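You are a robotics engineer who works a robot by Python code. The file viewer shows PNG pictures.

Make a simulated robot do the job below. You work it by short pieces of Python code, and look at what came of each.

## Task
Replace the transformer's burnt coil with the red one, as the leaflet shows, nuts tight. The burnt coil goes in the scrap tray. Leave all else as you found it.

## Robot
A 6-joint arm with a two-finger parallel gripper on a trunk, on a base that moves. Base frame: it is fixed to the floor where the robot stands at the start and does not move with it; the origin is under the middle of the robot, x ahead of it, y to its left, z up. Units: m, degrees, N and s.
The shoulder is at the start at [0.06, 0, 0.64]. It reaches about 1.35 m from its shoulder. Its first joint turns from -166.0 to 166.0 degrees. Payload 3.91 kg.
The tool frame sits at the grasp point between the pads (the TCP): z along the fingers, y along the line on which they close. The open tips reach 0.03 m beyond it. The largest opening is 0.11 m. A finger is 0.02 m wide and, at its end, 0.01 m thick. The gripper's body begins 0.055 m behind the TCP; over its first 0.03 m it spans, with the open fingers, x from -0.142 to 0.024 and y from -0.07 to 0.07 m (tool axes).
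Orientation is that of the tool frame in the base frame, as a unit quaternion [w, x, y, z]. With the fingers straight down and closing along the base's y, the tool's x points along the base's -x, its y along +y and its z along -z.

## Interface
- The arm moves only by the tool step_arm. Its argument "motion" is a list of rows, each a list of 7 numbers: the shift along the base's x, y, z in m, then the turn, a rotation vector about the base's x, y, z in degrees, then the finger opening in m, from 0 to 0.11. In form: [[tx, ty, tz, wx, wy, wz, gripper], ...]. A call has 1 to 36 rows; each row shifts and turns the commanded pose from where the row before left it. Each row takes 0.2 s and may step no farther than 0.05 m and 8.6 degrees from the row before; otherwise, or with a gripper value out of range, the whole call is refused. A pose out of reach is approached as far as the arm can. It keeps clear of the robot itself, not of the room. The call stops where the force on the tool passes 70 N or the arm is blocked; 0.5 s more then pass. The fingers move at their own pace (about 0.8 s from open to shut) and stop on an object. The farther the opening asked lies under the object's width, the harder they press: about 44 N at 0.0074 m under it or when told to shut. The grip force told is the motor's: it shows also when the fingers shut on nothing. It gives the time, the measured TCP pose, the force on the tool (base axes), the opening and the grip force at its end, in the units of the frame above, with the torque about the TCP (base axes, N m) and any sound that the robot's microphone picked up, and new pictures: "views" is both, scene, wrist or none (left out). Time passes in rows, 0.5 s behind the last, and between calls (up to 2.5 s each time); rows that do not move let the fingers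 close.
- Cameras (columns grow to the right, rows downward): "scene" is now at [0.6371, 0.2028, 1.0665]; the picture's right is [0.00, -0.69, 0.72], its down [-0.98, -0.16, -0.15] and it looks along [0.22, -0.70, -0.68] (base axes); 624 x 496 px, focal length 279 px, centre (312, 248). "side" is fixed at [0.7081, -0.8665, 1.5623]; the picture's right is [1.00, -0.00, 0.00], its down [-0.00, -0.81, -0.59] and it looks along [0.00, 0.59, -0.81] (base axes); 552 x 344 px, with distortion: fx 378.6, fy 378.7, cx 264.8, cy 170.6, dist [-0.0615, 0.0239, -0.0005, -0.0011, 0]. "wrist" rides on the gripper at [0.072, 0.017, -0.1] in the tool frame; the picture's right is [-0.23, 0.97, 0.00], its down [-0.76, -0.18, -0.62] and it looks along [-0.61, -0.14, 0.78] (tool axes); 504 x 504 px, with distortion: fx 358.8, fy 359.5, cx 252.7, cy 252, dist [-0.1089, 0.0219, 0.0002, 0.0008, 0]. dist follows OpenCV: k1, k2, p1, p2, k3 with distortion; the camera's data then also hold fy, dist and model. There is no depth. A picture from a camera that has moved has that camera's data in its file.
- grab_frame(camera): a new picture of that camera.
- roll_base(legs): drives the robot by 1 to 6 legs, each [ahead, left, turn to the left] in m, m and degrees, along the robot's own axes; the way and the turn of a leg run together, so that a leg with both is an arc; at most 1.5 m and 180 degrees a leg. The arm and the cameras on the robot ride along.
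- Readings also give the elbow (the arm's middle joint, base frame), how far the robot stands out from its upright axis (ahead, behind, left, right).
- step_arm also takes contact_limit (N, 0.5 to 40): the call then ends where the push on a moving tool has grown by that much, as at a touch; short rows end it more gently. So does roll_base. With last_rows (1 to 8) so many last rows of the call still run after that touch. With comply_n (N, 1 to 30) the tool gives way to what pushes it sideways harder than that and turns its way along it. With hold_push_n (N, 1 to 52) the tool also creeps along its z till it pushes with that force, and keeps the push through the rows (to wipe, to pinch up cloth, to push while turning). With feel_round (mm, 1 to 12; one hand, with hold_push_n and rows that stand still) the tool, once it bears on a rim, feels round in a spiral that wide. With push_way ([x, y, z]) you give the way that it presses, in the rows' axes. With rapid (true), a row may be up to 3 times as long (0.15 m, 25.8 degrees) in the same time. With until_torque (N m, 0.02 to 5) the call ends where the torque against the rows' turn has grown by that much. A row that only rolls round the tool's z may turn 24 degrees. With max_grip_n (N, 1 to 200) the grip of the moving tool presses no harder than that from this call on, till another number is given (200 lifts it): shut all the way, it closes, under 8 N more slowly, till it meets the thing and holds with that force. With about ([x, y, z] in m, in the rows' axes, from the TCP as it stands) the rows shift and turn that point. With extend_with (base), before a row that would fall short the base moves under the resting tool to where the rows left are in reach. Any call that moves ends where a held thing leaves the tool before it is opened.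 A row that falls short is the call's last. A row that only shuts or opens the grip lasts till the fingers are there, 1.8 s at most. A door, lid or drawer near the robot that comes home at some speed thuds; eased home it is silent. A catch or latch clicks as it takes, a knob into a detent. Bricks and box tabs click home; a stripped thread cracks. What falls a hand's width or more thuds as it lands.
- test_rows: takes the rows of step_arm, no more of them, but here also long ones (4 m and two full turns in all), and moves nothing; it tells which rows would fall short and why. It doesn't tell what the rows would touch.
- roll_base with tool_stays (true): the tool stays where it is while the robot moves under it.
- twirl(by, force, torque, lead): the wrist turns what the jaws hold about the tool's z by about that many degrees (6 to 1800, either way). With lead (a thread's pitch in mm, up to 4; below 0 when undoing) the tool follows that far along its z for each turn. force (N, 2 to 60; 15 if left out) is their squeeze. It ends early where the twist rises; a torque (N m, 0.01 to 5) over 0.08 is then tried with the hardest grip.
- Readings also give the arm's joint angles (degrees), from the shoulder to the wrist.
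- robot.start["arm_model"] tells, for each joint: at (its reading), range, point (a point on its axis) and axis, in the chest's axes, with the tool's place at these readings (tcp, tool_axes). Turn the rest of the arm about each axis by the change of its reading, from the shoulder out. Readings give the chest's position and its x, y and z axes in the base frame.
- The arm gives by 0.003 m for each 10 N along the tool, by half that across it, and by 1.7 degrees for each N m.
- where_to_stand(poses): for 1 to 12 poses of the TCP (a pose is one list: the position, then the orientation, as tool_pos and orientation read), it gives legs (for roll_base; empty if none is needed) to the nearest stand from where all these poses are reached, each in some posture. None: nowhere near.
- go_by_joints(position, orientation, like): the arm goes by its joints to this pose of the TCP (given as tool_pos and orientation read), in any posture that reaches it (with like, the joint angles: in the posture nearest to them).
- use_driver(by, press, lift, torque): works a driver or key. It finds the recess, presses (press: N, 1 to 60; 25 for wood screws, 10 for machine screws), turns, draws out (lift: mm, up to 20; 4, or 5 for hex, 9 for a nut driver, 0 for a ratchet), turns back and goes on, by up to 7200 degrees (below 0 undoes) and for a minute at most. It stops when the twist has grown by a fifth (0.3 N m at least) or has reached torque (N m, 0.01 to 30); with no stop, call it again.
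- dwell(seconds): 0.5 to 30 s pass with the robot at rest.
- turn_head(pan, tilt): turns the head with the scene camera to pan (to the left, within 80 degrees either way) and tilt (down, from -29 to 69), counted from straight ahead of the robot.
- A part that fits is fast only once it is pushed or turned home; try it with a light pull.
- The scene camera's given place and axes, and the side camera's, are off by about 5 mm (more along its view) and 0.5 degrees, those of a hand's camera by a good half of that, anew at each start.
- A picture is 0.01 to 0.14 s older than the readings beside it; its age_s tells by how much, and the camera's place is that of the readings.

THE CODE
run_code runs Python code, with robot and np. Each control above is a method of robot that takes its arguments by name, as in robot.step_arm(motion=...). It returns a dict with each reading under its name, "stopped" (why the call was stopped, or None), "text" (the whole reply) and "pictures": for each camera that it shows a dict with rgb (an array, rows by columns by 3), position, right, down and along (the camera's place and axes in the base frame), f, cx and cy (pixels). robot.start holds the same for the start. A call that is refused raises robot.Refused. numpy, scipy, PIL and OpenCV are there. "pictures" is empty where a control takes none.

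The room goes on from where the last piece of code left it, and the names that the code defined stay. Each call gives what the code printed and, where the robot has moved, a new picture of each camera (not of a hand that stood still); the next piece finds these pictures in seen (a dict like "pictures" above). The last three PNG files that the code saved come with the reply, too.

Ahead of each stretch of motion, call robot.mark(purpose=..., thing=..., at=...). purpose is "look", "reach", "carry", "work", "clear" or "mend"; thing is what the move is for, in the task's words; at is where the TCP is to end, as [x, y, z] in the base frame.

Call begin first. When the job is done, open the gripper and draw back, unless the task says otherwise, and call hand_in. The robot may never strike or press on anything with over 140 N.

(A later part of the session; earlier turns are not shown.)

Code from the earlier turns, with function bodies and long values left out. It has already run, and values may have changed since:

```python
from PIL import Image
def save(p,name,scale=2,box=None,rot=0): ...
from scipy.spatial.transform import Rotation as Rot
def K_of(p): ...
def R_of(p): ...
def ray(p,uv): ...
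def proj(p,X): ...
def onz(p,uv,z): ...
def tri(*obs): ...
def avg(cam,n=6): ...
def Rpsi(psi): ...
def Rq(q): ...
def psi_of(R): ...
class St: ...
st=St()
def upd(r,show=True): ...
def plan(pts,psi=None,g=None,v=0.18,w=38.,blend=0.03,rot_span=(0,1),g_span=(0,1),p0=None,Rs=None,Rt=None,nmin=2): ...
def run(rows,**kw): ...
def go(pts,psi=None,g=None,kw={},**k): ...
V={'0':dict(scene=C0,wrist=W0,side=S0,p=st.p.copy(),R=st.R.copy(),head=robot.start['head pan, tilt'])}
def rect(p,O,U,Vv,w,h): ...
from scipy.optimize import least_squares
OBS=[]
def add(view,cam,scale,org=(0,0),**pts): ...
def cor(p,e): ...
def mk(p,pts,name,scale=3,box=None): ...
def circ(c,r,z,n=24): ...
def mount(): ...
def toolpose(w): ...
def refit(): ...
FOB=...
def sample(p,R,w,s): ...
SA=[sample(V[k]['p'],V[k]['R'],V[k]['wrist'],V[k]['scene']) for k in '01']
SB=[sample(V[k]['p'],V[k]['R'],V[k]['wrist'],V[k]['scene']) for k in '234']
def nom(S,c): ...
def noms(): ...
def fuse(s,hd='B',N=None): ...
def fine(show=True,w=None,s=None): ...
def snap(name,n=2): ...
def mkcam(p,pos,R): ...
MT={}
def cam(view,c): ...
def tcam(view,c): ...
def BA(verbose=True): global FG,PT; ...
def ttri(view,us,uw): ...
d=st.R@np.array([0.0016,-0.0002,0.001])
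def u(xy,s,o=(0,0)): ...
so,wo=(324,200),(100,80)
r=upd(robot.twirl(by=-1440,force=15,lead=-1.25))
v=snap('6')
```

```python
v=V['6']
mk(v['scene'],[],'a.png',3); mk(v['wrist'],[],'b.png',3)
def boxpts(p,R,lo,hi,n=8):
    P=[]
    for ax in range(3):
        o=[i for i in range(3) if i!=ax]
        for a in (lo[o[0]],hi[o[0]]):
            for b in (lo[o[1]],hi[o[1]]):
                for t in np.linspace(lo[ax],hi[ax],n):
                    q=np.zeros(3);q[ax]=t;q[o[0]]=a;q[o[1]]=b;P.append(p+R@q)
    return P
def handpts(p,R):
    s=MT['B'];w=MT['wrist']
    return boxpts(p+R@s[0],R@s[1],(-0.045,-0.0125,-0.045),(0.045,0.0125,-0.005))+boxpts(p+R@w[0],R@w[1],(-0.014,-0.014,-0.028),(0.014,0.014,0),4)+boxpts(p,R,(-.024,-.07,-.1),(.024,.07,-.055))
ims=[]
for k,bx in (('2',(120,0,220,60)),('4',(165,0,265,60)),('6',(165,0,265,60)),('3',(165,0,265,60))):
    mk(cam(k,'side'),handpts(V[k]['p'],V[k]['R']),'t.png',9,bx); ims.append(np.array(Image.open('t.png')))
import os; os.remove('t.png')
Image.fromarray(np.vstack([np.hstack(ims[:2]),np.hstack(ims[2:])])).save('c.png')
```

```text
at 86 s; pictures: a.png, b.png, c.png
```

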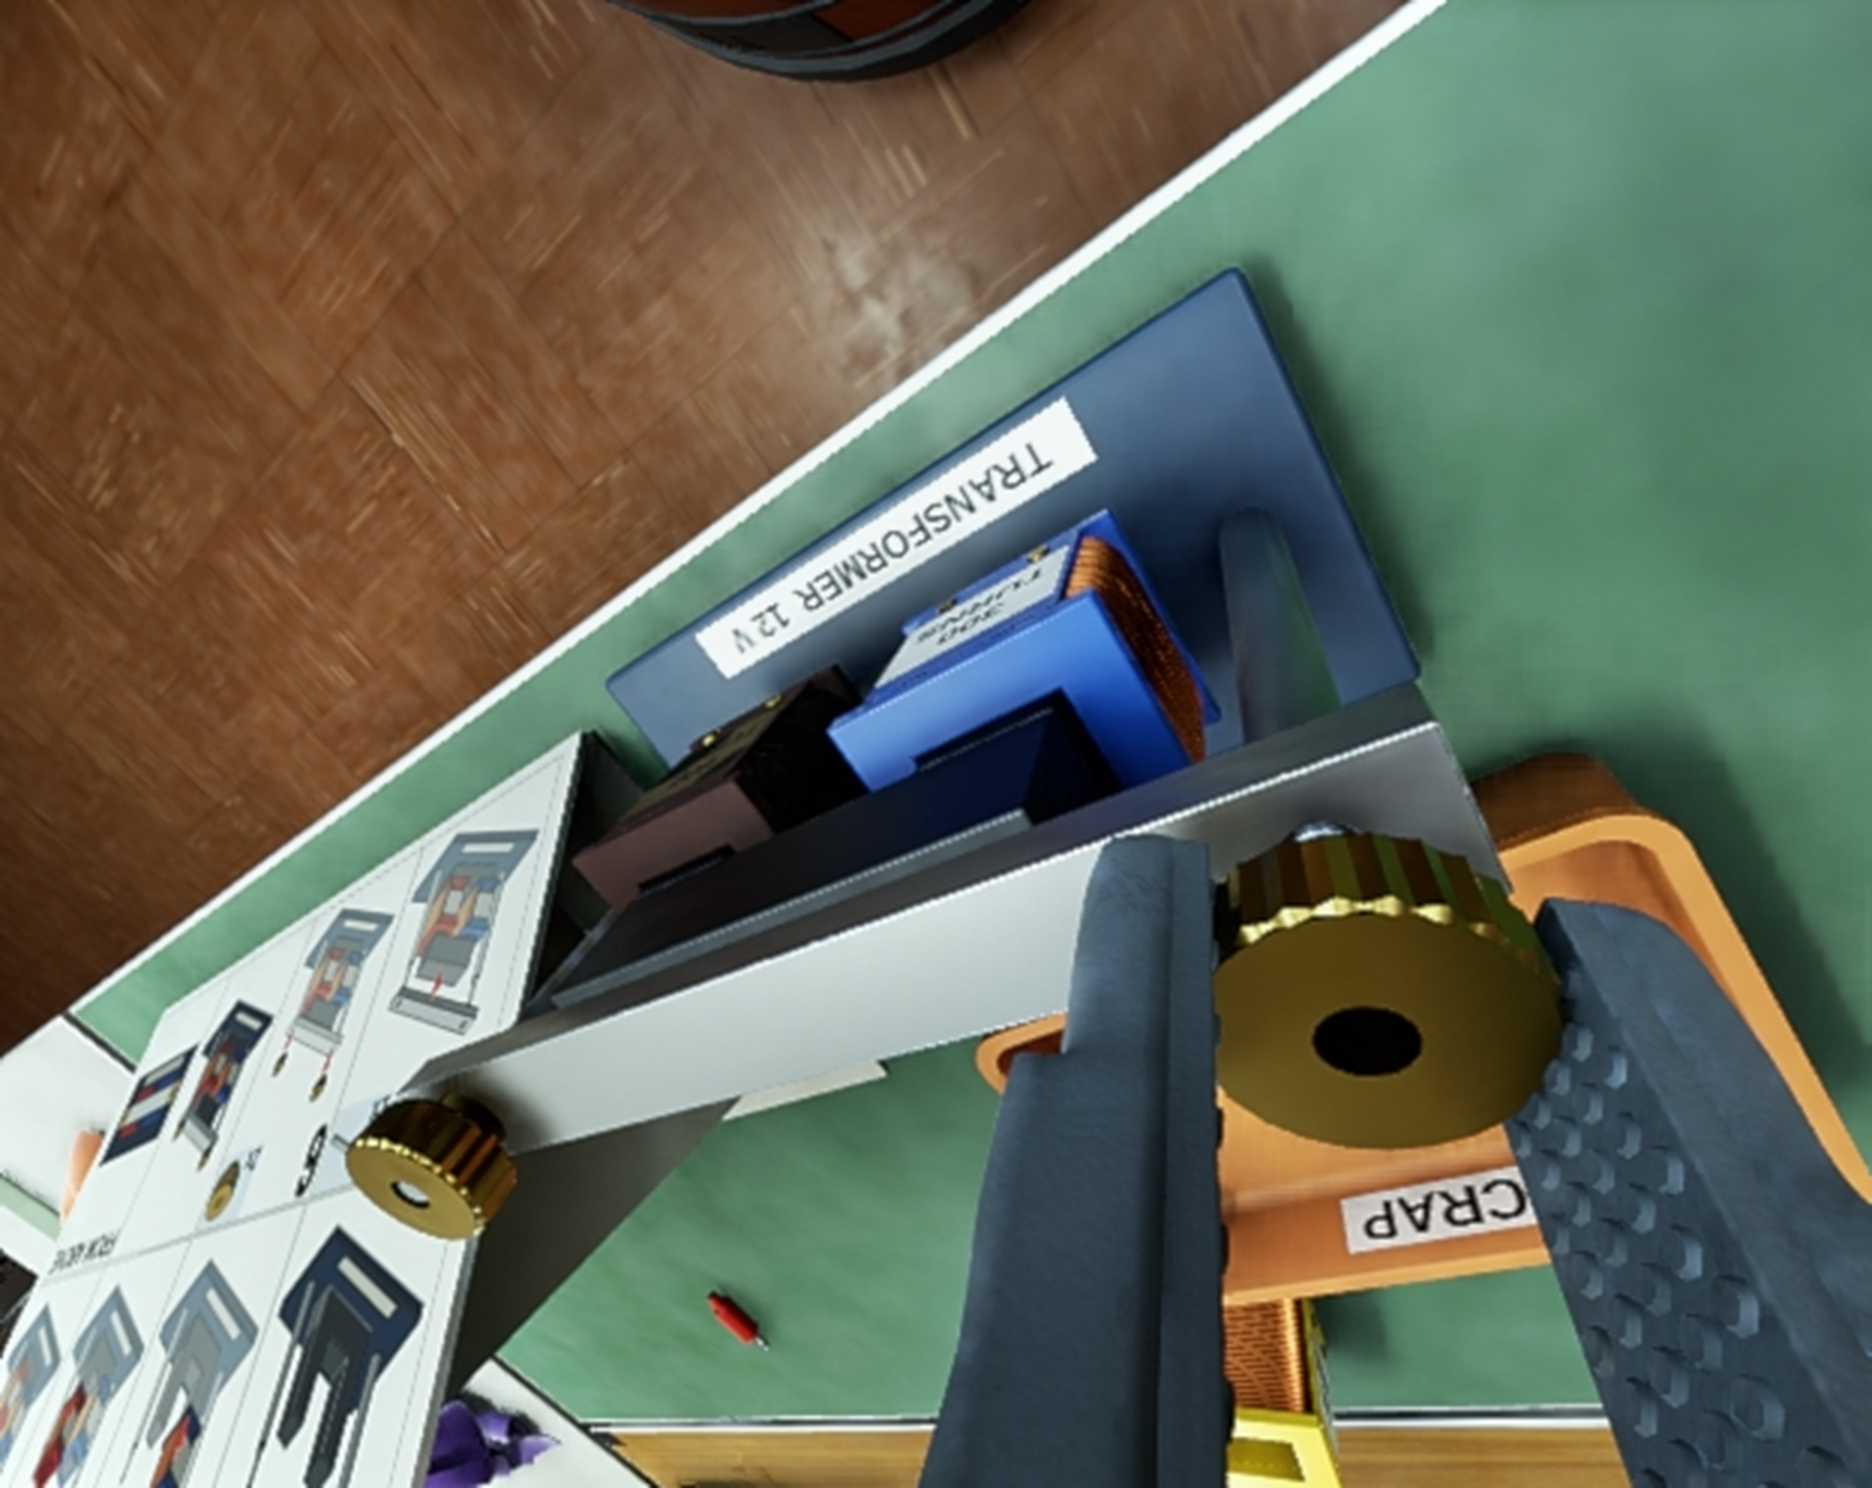

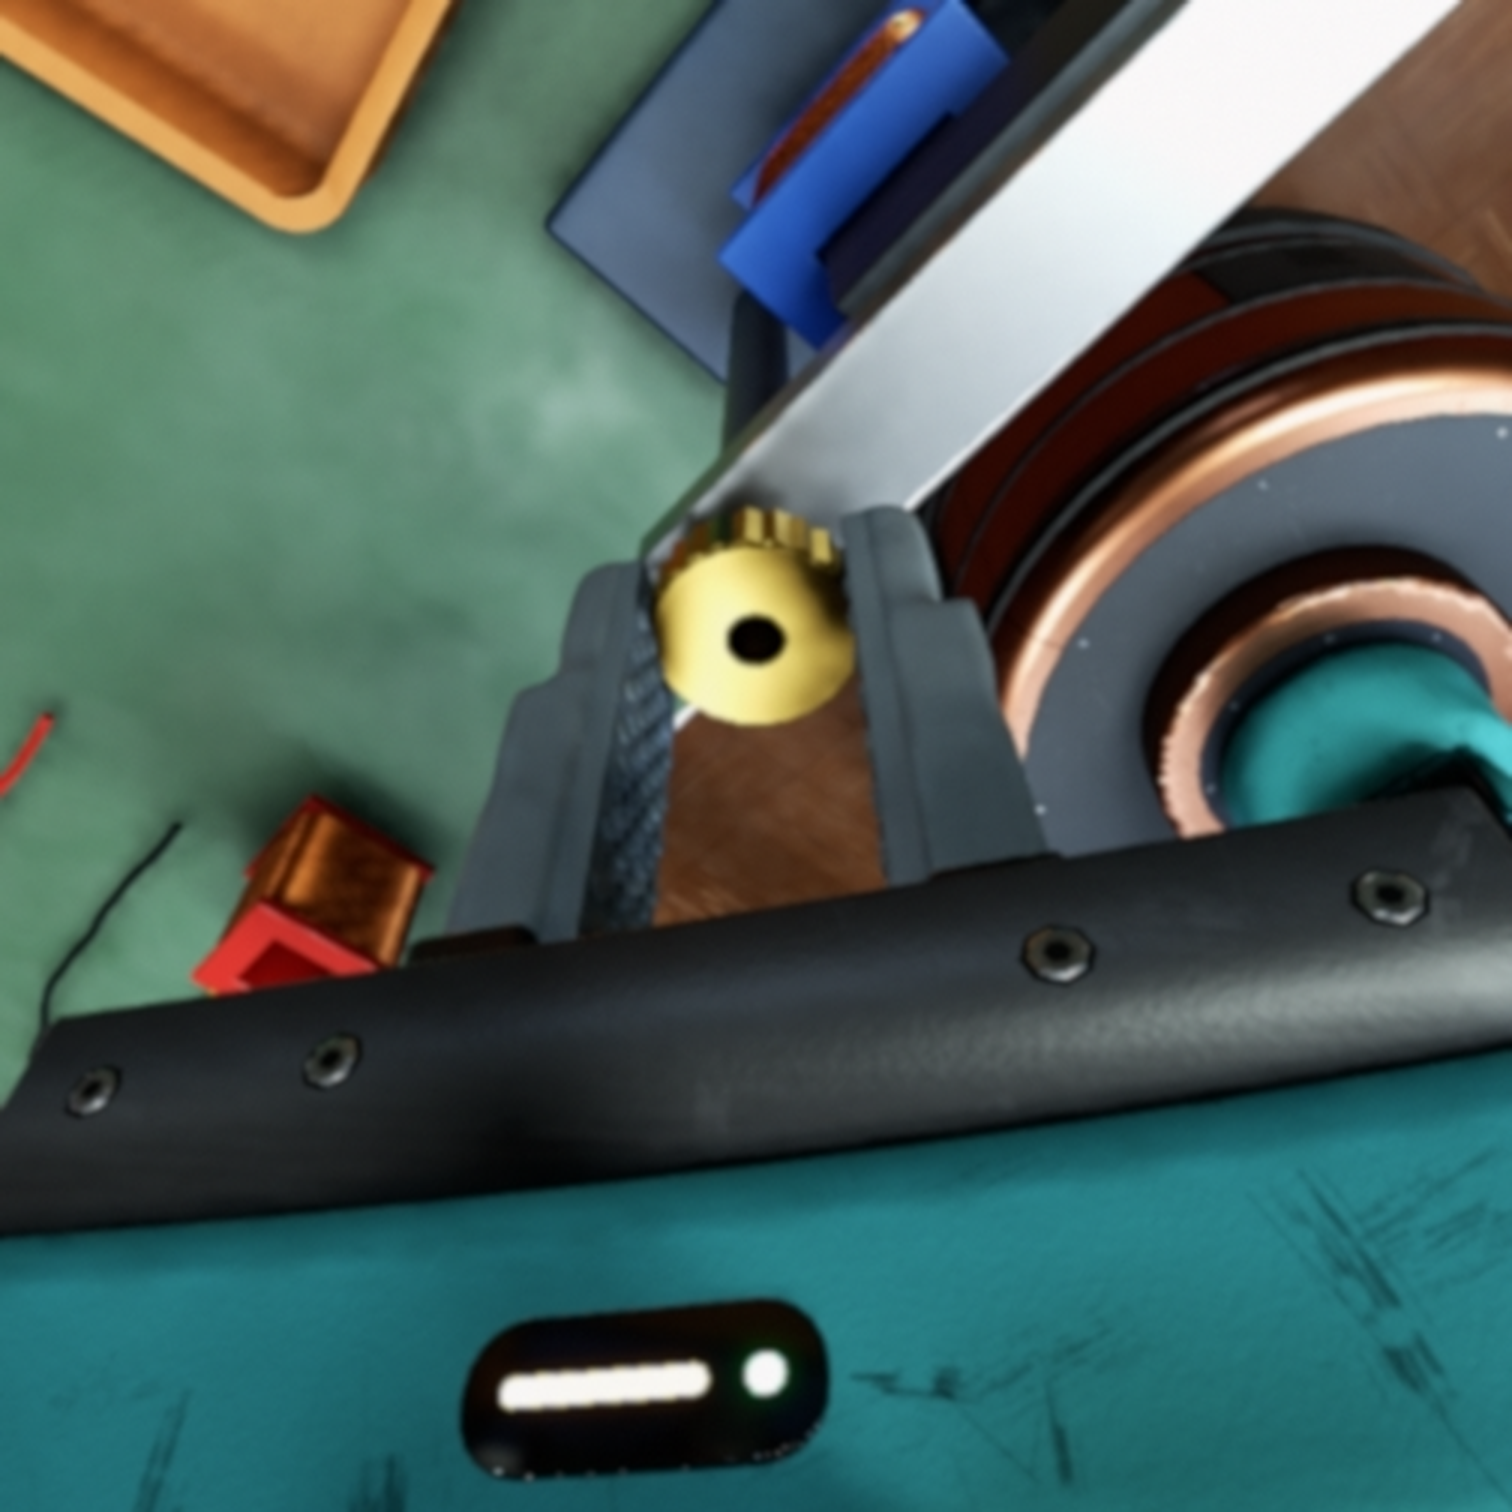

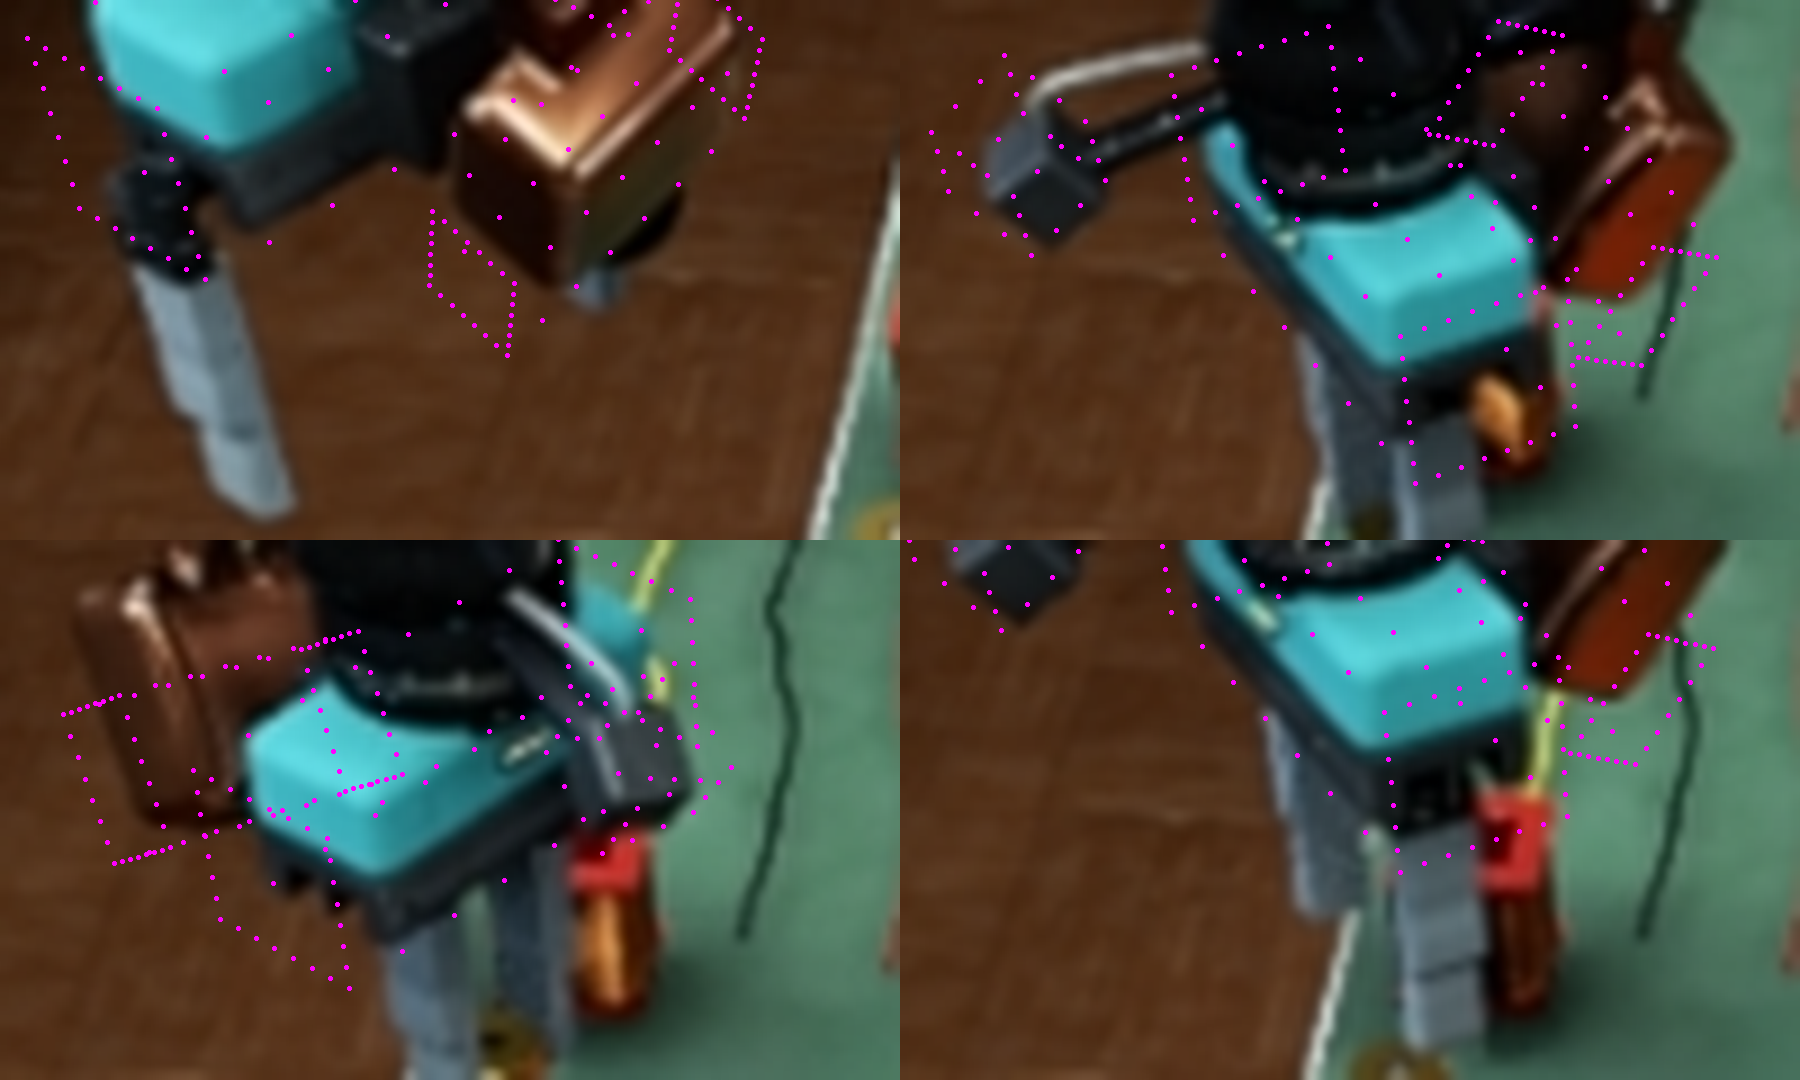

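```python
add('6','scene',3,studR=(413,1192),PNL=(1237,269),PNR=(608,686),PFL=(1418,675),LabNL=(1064,398),LabFL=(1098,458),LabNR=(695,635),LabFR=(725,677),BTNL=(1088,598),BTNR=(829,730),KTNL=(733,776),KTNR=(573,859),BarNL=(1438,723),leafBL=(582,733),foot=(887,1076))
add('6','wrist',3,PFL=(549,229),BTFL=(718,260),BBFL=(730,195),redw=(50,716),blackw=(180,825),RTFR=(259,906),RTFL=(193,977))
BA(); fine()
print('nut in tool',ttri('6',u((660,736),5,so),u((761,666),5,wo)))
st.g=0.0245
NL=np.array([0.592,0.125])
robot.mark(purpose='carry',thing='left nut',at=[*NL,0.798])
p=st.p
go([[p[0]+0.0005,p[1],0.985],[NL[0],NL[1],0.93],[NL[0],NL[1],0.806]],psi=130,blend=[0.018,0.07],rot_span=(0.15,0.8)); fine()
r=run([[NL[0]-st.p[0],NL[1]-st.p[1],-0.003,0,0,0,st.g]]+[[0,0,-0.002,0,0,0,st.g]]*5,contact_limit=2.5); v=snap('7')
```

```text
scene [ 1.2827  1.5632 -0.1179] [ 0.098   0.1179 -0.239 ] sd [0.2967 0.4393 0.6555]
wrist [  0.9556   2.3407 -11.1071] [ 0.2193 -0.1996  0.0291] sd [0.2768 0.5833 0.7435]
side [-3.2833  2.1358  7.3459] [-0.2071  0.5607  0.21  ] sd [2.6641 2.8232 3.8075]
finger [0.0095 0.001  0.0283] mounts [ 0.077   0.0187 -0.1106] [-0.0572  0.0224 -0.0409]
rms 0.4794628579088775 finger res [-0.3  0.7  2.6  0.7  0.5  0.7 -0.1 -0.5 -0.8 -0.7  0.6 -1.1 -0.  -0.9
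 -0.4  0.9  0.2  0.8  3.2 -1.7  3.2 -3.2  0.3  0.8 -2.   0.7 -0.7  0.5
  0.6  0.  -1.1 -1.4  0.4 -0.2]
  big ('0', 'scene', 'RTFR') [0.3375 1.8487]
  big ('3', 'scene', 'PFL') [0.3836 1.5728]
  big ('3', 'wrist', 'KTNL') [-0.4842  1.2212]
  big ('6', 'wrist', 'PFL') [-1.8749 -0.6888]
  big ('6', 'wrist', 'BTFL') [-2.9448 -0.5452]
  big ('6', 'wrist', 'BBFL') [-2.0072 -0.3364]
  big ('6', 'wrist', 'RTFR') [-0.7553 -1.1685]
BBFL [ 0.6259 -0.0649  0.8078] [0.4 0.5 1.2]
BTFL [ 0.626  -0.0637  0.8618] [0.3 0.4 1. ]
BTFR [ 0.6216 -0.1195  0.8628] [0.4 1.4 1.6]
BTNL [ 0.5712 -0.0596  0.8627] [0.3 0.3 1. ]
BTNR [ 0.5668 -0.1153  0.8622] [0.3 0.5 1.1]
BarBFL [ 0.6141 -0.0276  0.898 ] [0.3 0.4 1.1]
BarBNL [ 0.5903 -0.0262  0.8975] [0.3 0.3 0.8]
BarFL [ 0.6138 -0.028   0.9066] [0.3 0.4 1. ]
BarNL [ 0.5905 -0.026   0.9068] [0.2 0.2 0.8]
KTFR [ 0.6149 -0.2001  0.8624] [0.8 1.5 1.2]
KTNL [ 0.5633 -0.1417  0.861 ] [0.6 0.8 1.6]
KTNR [ 0.5596 -0.1956  0.8615] [0.5 1.2 1.3]
LabFL [ 0.5642 -0.0623  0.7775] [0.3 0.3 1.1]
LabNL [ 0.5478 -0.0609  0.7779] [0.3 0.3 1.1]
LabNR [ 0.5364 -0.1898  0.7788] [0.5 1.1 1.7]
PFL [ 0.6548 -0.0268  0.7765] [0.4 0.4 1.1]
PNL [ 0.549  -0.0178  0.7751] [0.3 0.3 1. ]
PNR [ 0.5306 -0.2329  0.7761] [0.5 0.7 1.2]
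RTFL [0.6311 0.253  0.8178] [0.6 0.6 1.1]
RTFR [0.6258 0.1979 0.8184] [0.5 0.5 1.2]
RTNL [0.5773 0.2586 0.819 ] [0.6 0.6 1.2]
RTNR [0.5712 0.2038 0.8183] [0.6 0.6 1.3]
YT [ 0.9198 -0.2158  0.8186] [1.3 1.  1.4]
blackw [0.6614 0.2394 0.7681] [0.8 2.2 2.2]
bluew [0.7798 0.2314 0.7678] [2.2 3.1 2.9]
foot [ 0.7274 -0.2783  0.7655] [0.9 1.3 1.4]
foot2 [0.8449 0.1498 0.7651] [1.4 0.7 2. ]
leafBL [ 0.5367 -0.2645  0.7698] [0.5 0.8 1.4]
leafBR [ 0.5101 -0.6827  0.7677] [1.3 2.4 2.1]
leafTL [ 0.6857 -0.2733  1.0251] [0.9 2.  1.1]
leafTR [ 0.6606 -0.6932  1.0241] [1.4 2.3 1.9]
redw [0.7181 0.2188 0.7672] [0.6 0.7 1.2]
studL [ 0.6008 -0.0425  0.9233] [0.2 0.2 0.8]
studR [ 0.5851 -0.2171  0.9234] [0.5 1.4 1. ]
   fine [ 0.5993 -0.0421  0.9497] psi 140.75 [ 0.0031  0.0042 -1.    ]
nut in tool (array([ 0.0003, -0.0004,  0.0149]), [0.0005, 0.0005])
t 89.2 pos [0.5919 0.1254 0.8051] psi 129.95 z [-0.0025 -0.0054 -1.    ] F [-0.5, -0.1, -0.5] M [-0.01, 0.0, 0.0] gap 0.0274 gf 16.7 stopped None
    {"joints allow a turn about the tool's z of": [290.0, -50.0]}
   fine [0.592  0.125  0.8054] psi 129.94 [-0.0019 -0.0046 -1.    ]
t 91.3 pos [0.5936 0.1243 0.7937] psi 129.95 z [-0.0017 -0.0036 -1.    ] F [-0.2, 0.2, 1.2] M [0.04, 0.01, 0.01] gap 0.0274 gf 17.0 stopped stopped in row 6: the force on the tool changed by as much as was asked; the commanded pose now lies on the row's line, as far along as the tool got
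    {"joints allow a turn about the tool's z of": [290.0, -50.0], 'stopped in row 6': "the force on the tool changed by as much as was asked; the commanded pose now lies on the row's line, as far along as the tool got"}
   fine [0.593  0.125  0.7939] psi 129.97 [-0.0013 -0.0029 -1.    ]
at 91 s; pictures: scene, wrist, side
```

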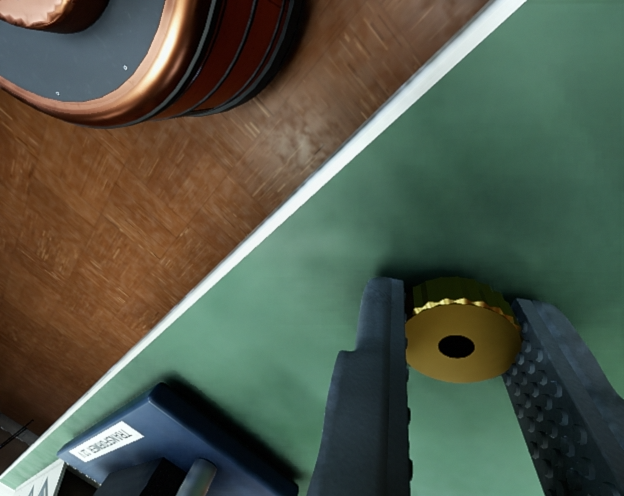

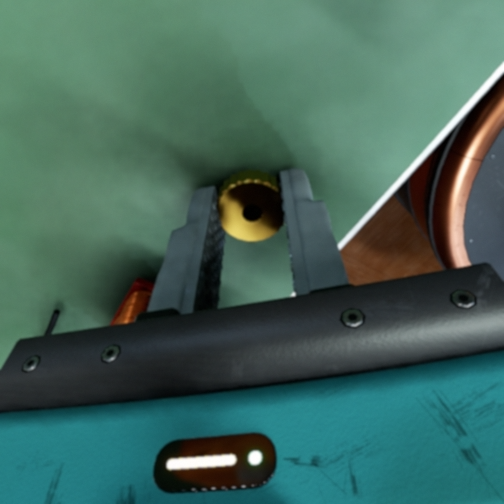

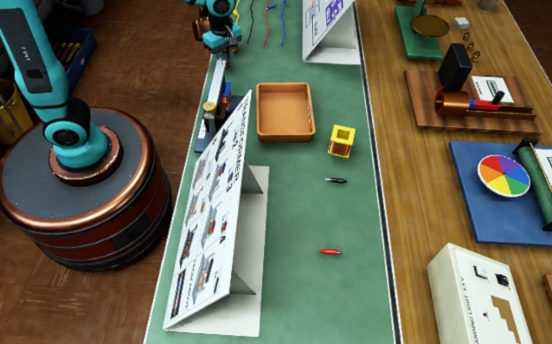

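```python
PNLtab=st.p.copy()
robot.mark(purpose='clear',thing='left nut',at=[*map(float,st.p[:2]),0.82])
run([[0,0,0,0,0,0,0.042]])
SR=np.array([0.5851,-0.2171]); SL=np.array([0.6006,-0.0426])
robot.mark(purpose='reach',thing='right nut',at=[*SR,0.939])
fine(); p=st.p
go([[p[0],p[1],1.0],[SR[0],SR[1],1.0],[SR[0],SR[1],0.962]],psi=15,blend=[0.12,0.03],rot_span=(0.1,0.9),w=42,v=0.2)
v=snap('8')
mk(cam('8','scene'),[PT['studR'],PT['leafTL']],'a.png',3); mk(cam('8','wrist'),[PT['studR']],'b.png',5,(100,80,400,330)); mk(v['side'],[],'c.png',7,(150,0,330,150))
```

```text
t 91.8 pos [0.5936 0.1239 0.7934] psi 129.95 z [-0.0025 -0.0054 -1.    ] F [0.2, -0.8, 0.3] M [0.0, -0.01, 0.0] gap 0.0422 gf 0.1 stopped None
    {'mean force': [0.23, 0.49, 0.47], "joints allow a turn about the tool's z of": [290.0, -50.0]}
   fine [0.5931 0.1245 0.7936] psi 129.97 [-0.0023 -0.0039 -1.    ]
t 96.3 pos [ 0.5848 -0.2176  0.9643] psi 15.17 z [ 0.  0. -1.] F [-0.1, -0.2, -0.8] M [0.02, 0.0, -0.01] gap 0.0422 gf 0.0 stopped None
    {"joints allow a turn about the tool's z of": [210.0, -130.0]}
   fine [ 0.5851 -0.2181  0.9635] psi 15.13 [ 0.0002 -0.0007 -1.    ]
at 96 s; pictures: scene, wrist, side, a.png, b.png, c.png
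```

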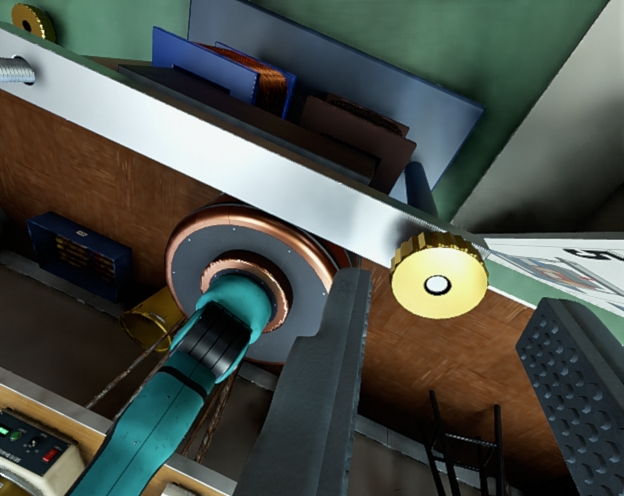

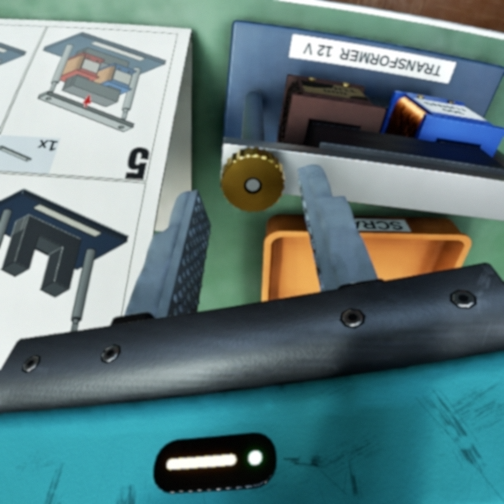

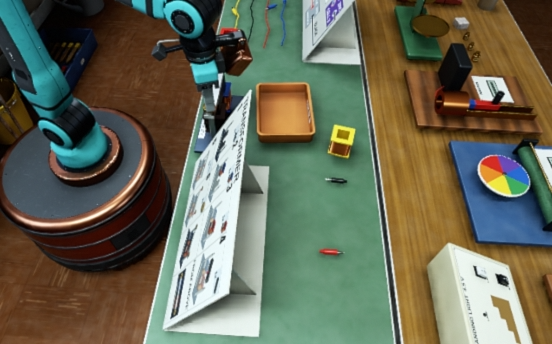

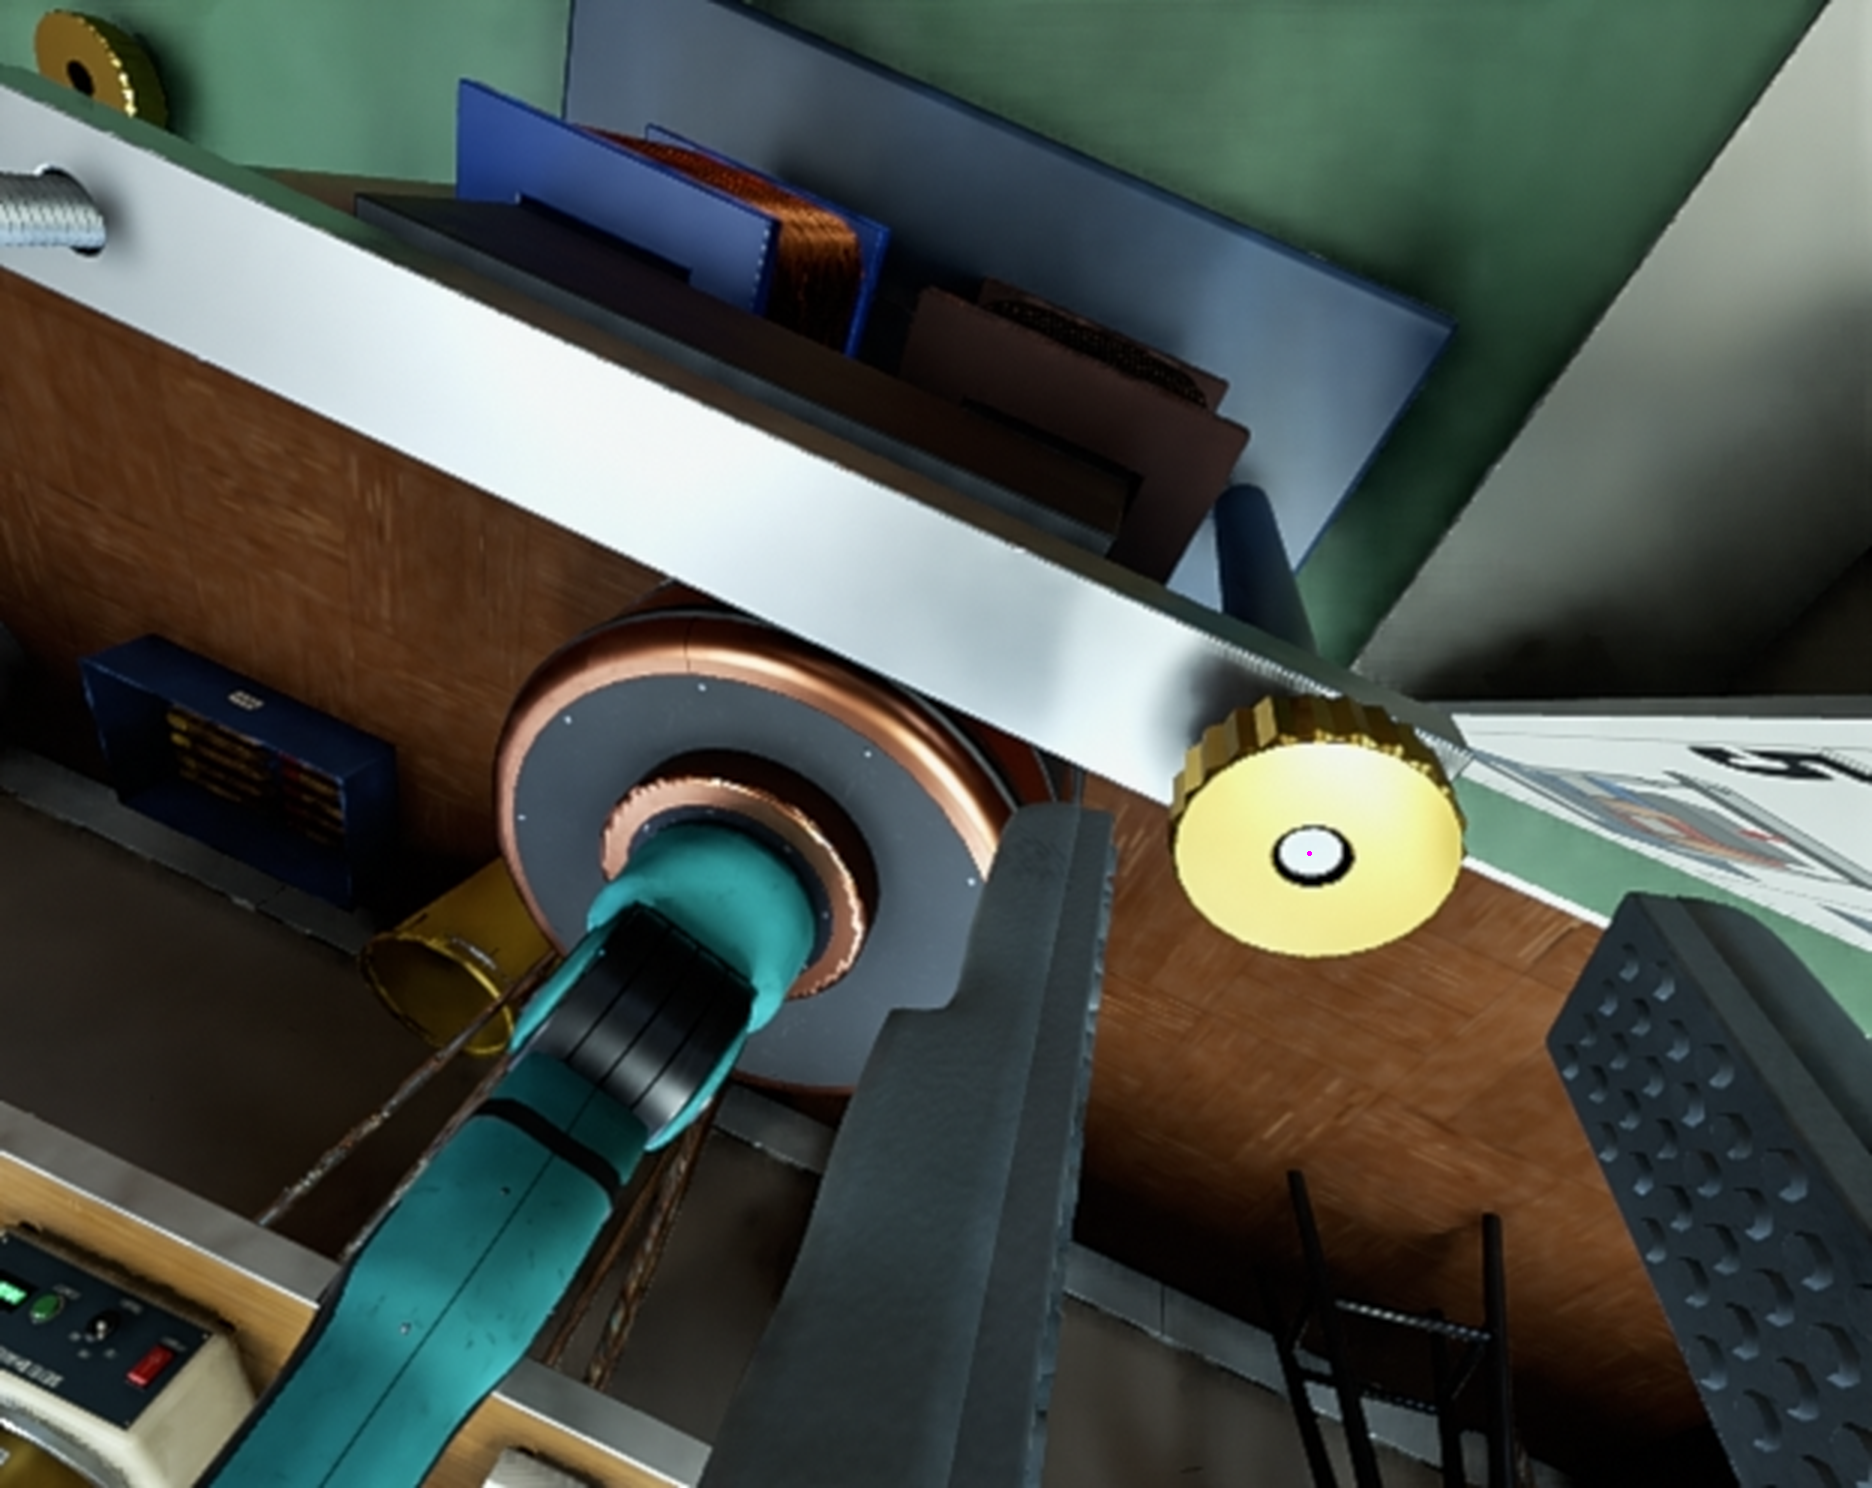

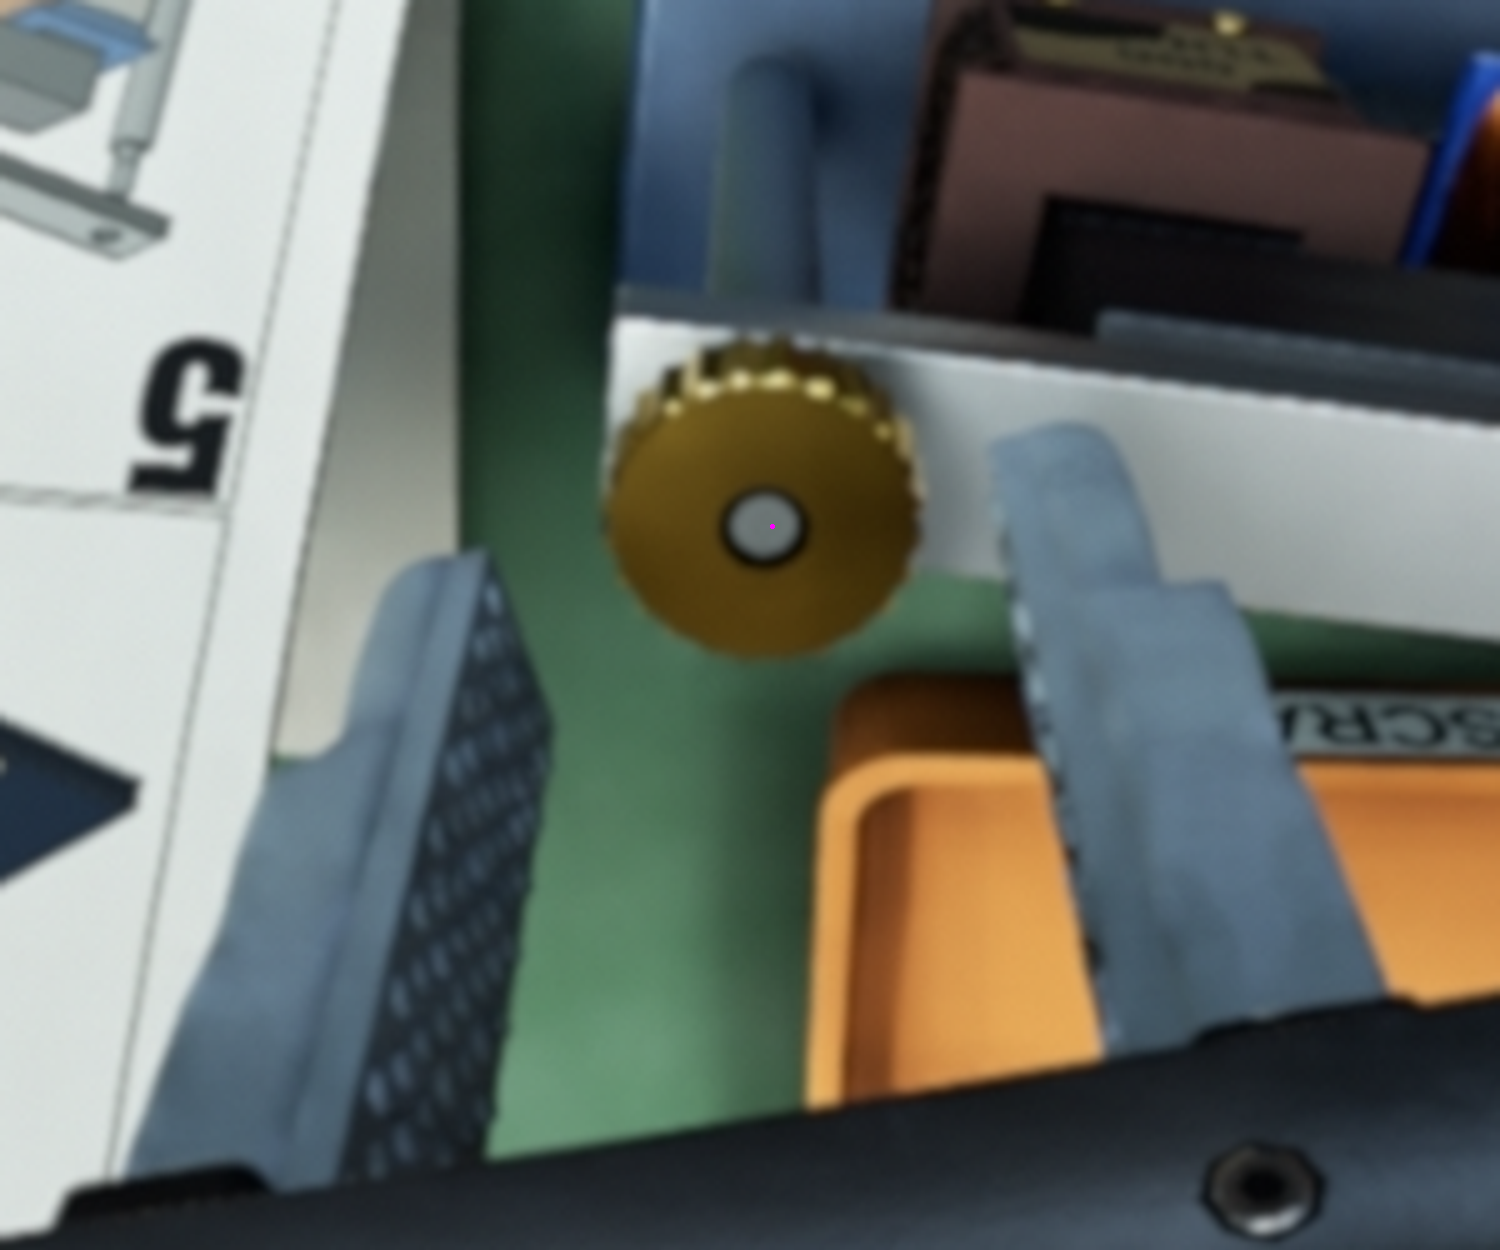

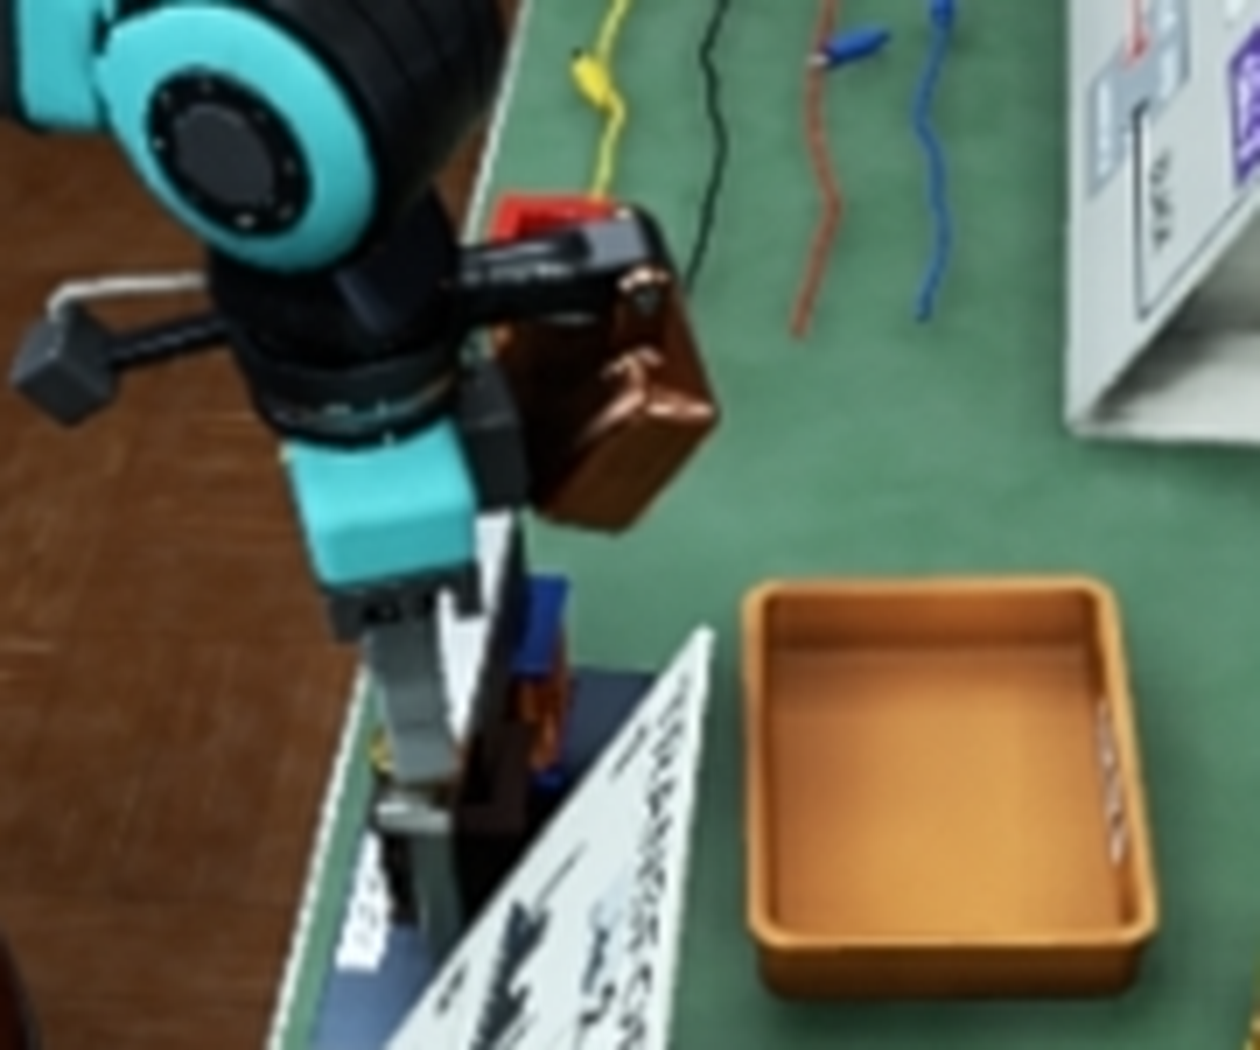

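```python
X,e=ttri('8',u((1311,853),3),u((764,527),5,wo)); W=st.p+st.R@X; print(X,e,W)
add('8','scene',3,studR=(1311,853),BTFL=(460,80),BTFR=(773,224),KTFR=(1250,433),KTFL=(922,289),BBFL=(647,125))
add('8','wrist',5,wo,studR=(764,527),KTNR=(961,72),KTNL=(1430,146))
go([[W[0],W[1],0.9392]],g=0.038,v=0.07); fine()
robot.mark(purpose='work',thing='right nut',at=[float(W[0]),float(W[1]),0.948])
run([[0,0,0,0,0,0,0.021]])
r=run([[0,0,0,0,0,5,0.021]]*2+[[0,0,0,0,0,10,0.021]]*2+[[0,0,0,0,0,20,0.021]]*5,until_torque=1.0)
v=snap('9'); print(r['text'])
mk(v['scene'],[],'a.png',5,(324,200,624,440)); mk(v['wrist'],[],'b.png',5,(100,80,400,330)); mk(v['side'],[],'c.png',7,(150,0,330,150))
```

```text
[-0.0002  0.0005  0.0403] [0.0003, 0.0003] [ 0.5852 -0.2176  0.9232]
t 97.2 pos [ 0.5854 -0.2182  0.9396] psi 15.17 z [ 0.  0. -1.] F [-0.5, 0.9, 0.6] M [-0.01, 0.02, 0.01] gap 0.0383 gf 0.0 stopped None
    {"joints allow a turn about the tool's z of": [210.0, -130.0]}
   fine [ 0.5852 -0.2181  0.9389] psi 15.14 [-0.0003 -0.0016 -1.    ]
t 97.8 pos [ 0.5852 -0.218   0.9395] psi 15.17 z [ 0.  0. -1.] F [0.7, -0.5, 0.3] M [0.0, 0.01, 0.01] gap 0.027 gf 34.3 stopped None
    {'mean force': [0.2, 0.29, 0.33], "joints allow a turn about the tool's z of": [210.0, -130.0]}
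t 100.3 pos [ 0.5855 -0.2181  0.94  ] psi 145.09 z [ 0.0019 -0.0006 -1.    ] F [1.3, -2.8, 1.2] M [-0.06, 0.01, -0.06] gap 0.0269 gf 34.8 stopped None
    {"joints allow a turn about the tool's z of": [340.0, 0.0]}
   fine [ 0.5855 -0.2181  0.9387] psi 145.11 [ 0.0019 -0.0005 -1.    ]
time_s: 100.3
tool_pos: [0.5855, -0.2181, 0.94]
orientation: [0.0, 0.954, -0.3, 0.001]
ft_force: [1.3, -2.8, 1.2]
moment: [-0.06, 0.01, -0.06]
finger_gap: 0.0269
finger_force: 34.8
joint angles: [22.6, -2.3, 0.0, 106.3, 0.1, 75.7, -167.8]
elbow: [0.0811, -0.0119, 1.2356]
joints allow a turn about the tool's z of: [340.0, 0.0]
robot x, y, heading: [0.0008, -0.0036, -0.1]
stands out: [0.659, 0.305, 0.305, 0.305]
chest position: [0.0614, -0.0005, 0.6398]
chest axes: [[1.0, 0.0, -0.0027], [0.0, 1.0, 0.001], [0.0027, -0.001, 1.0]]
head pan, tilt: [14.8, 30.7]
at 100 s; pictures: scene, wrist, side, a.png, b.png, c.png
```

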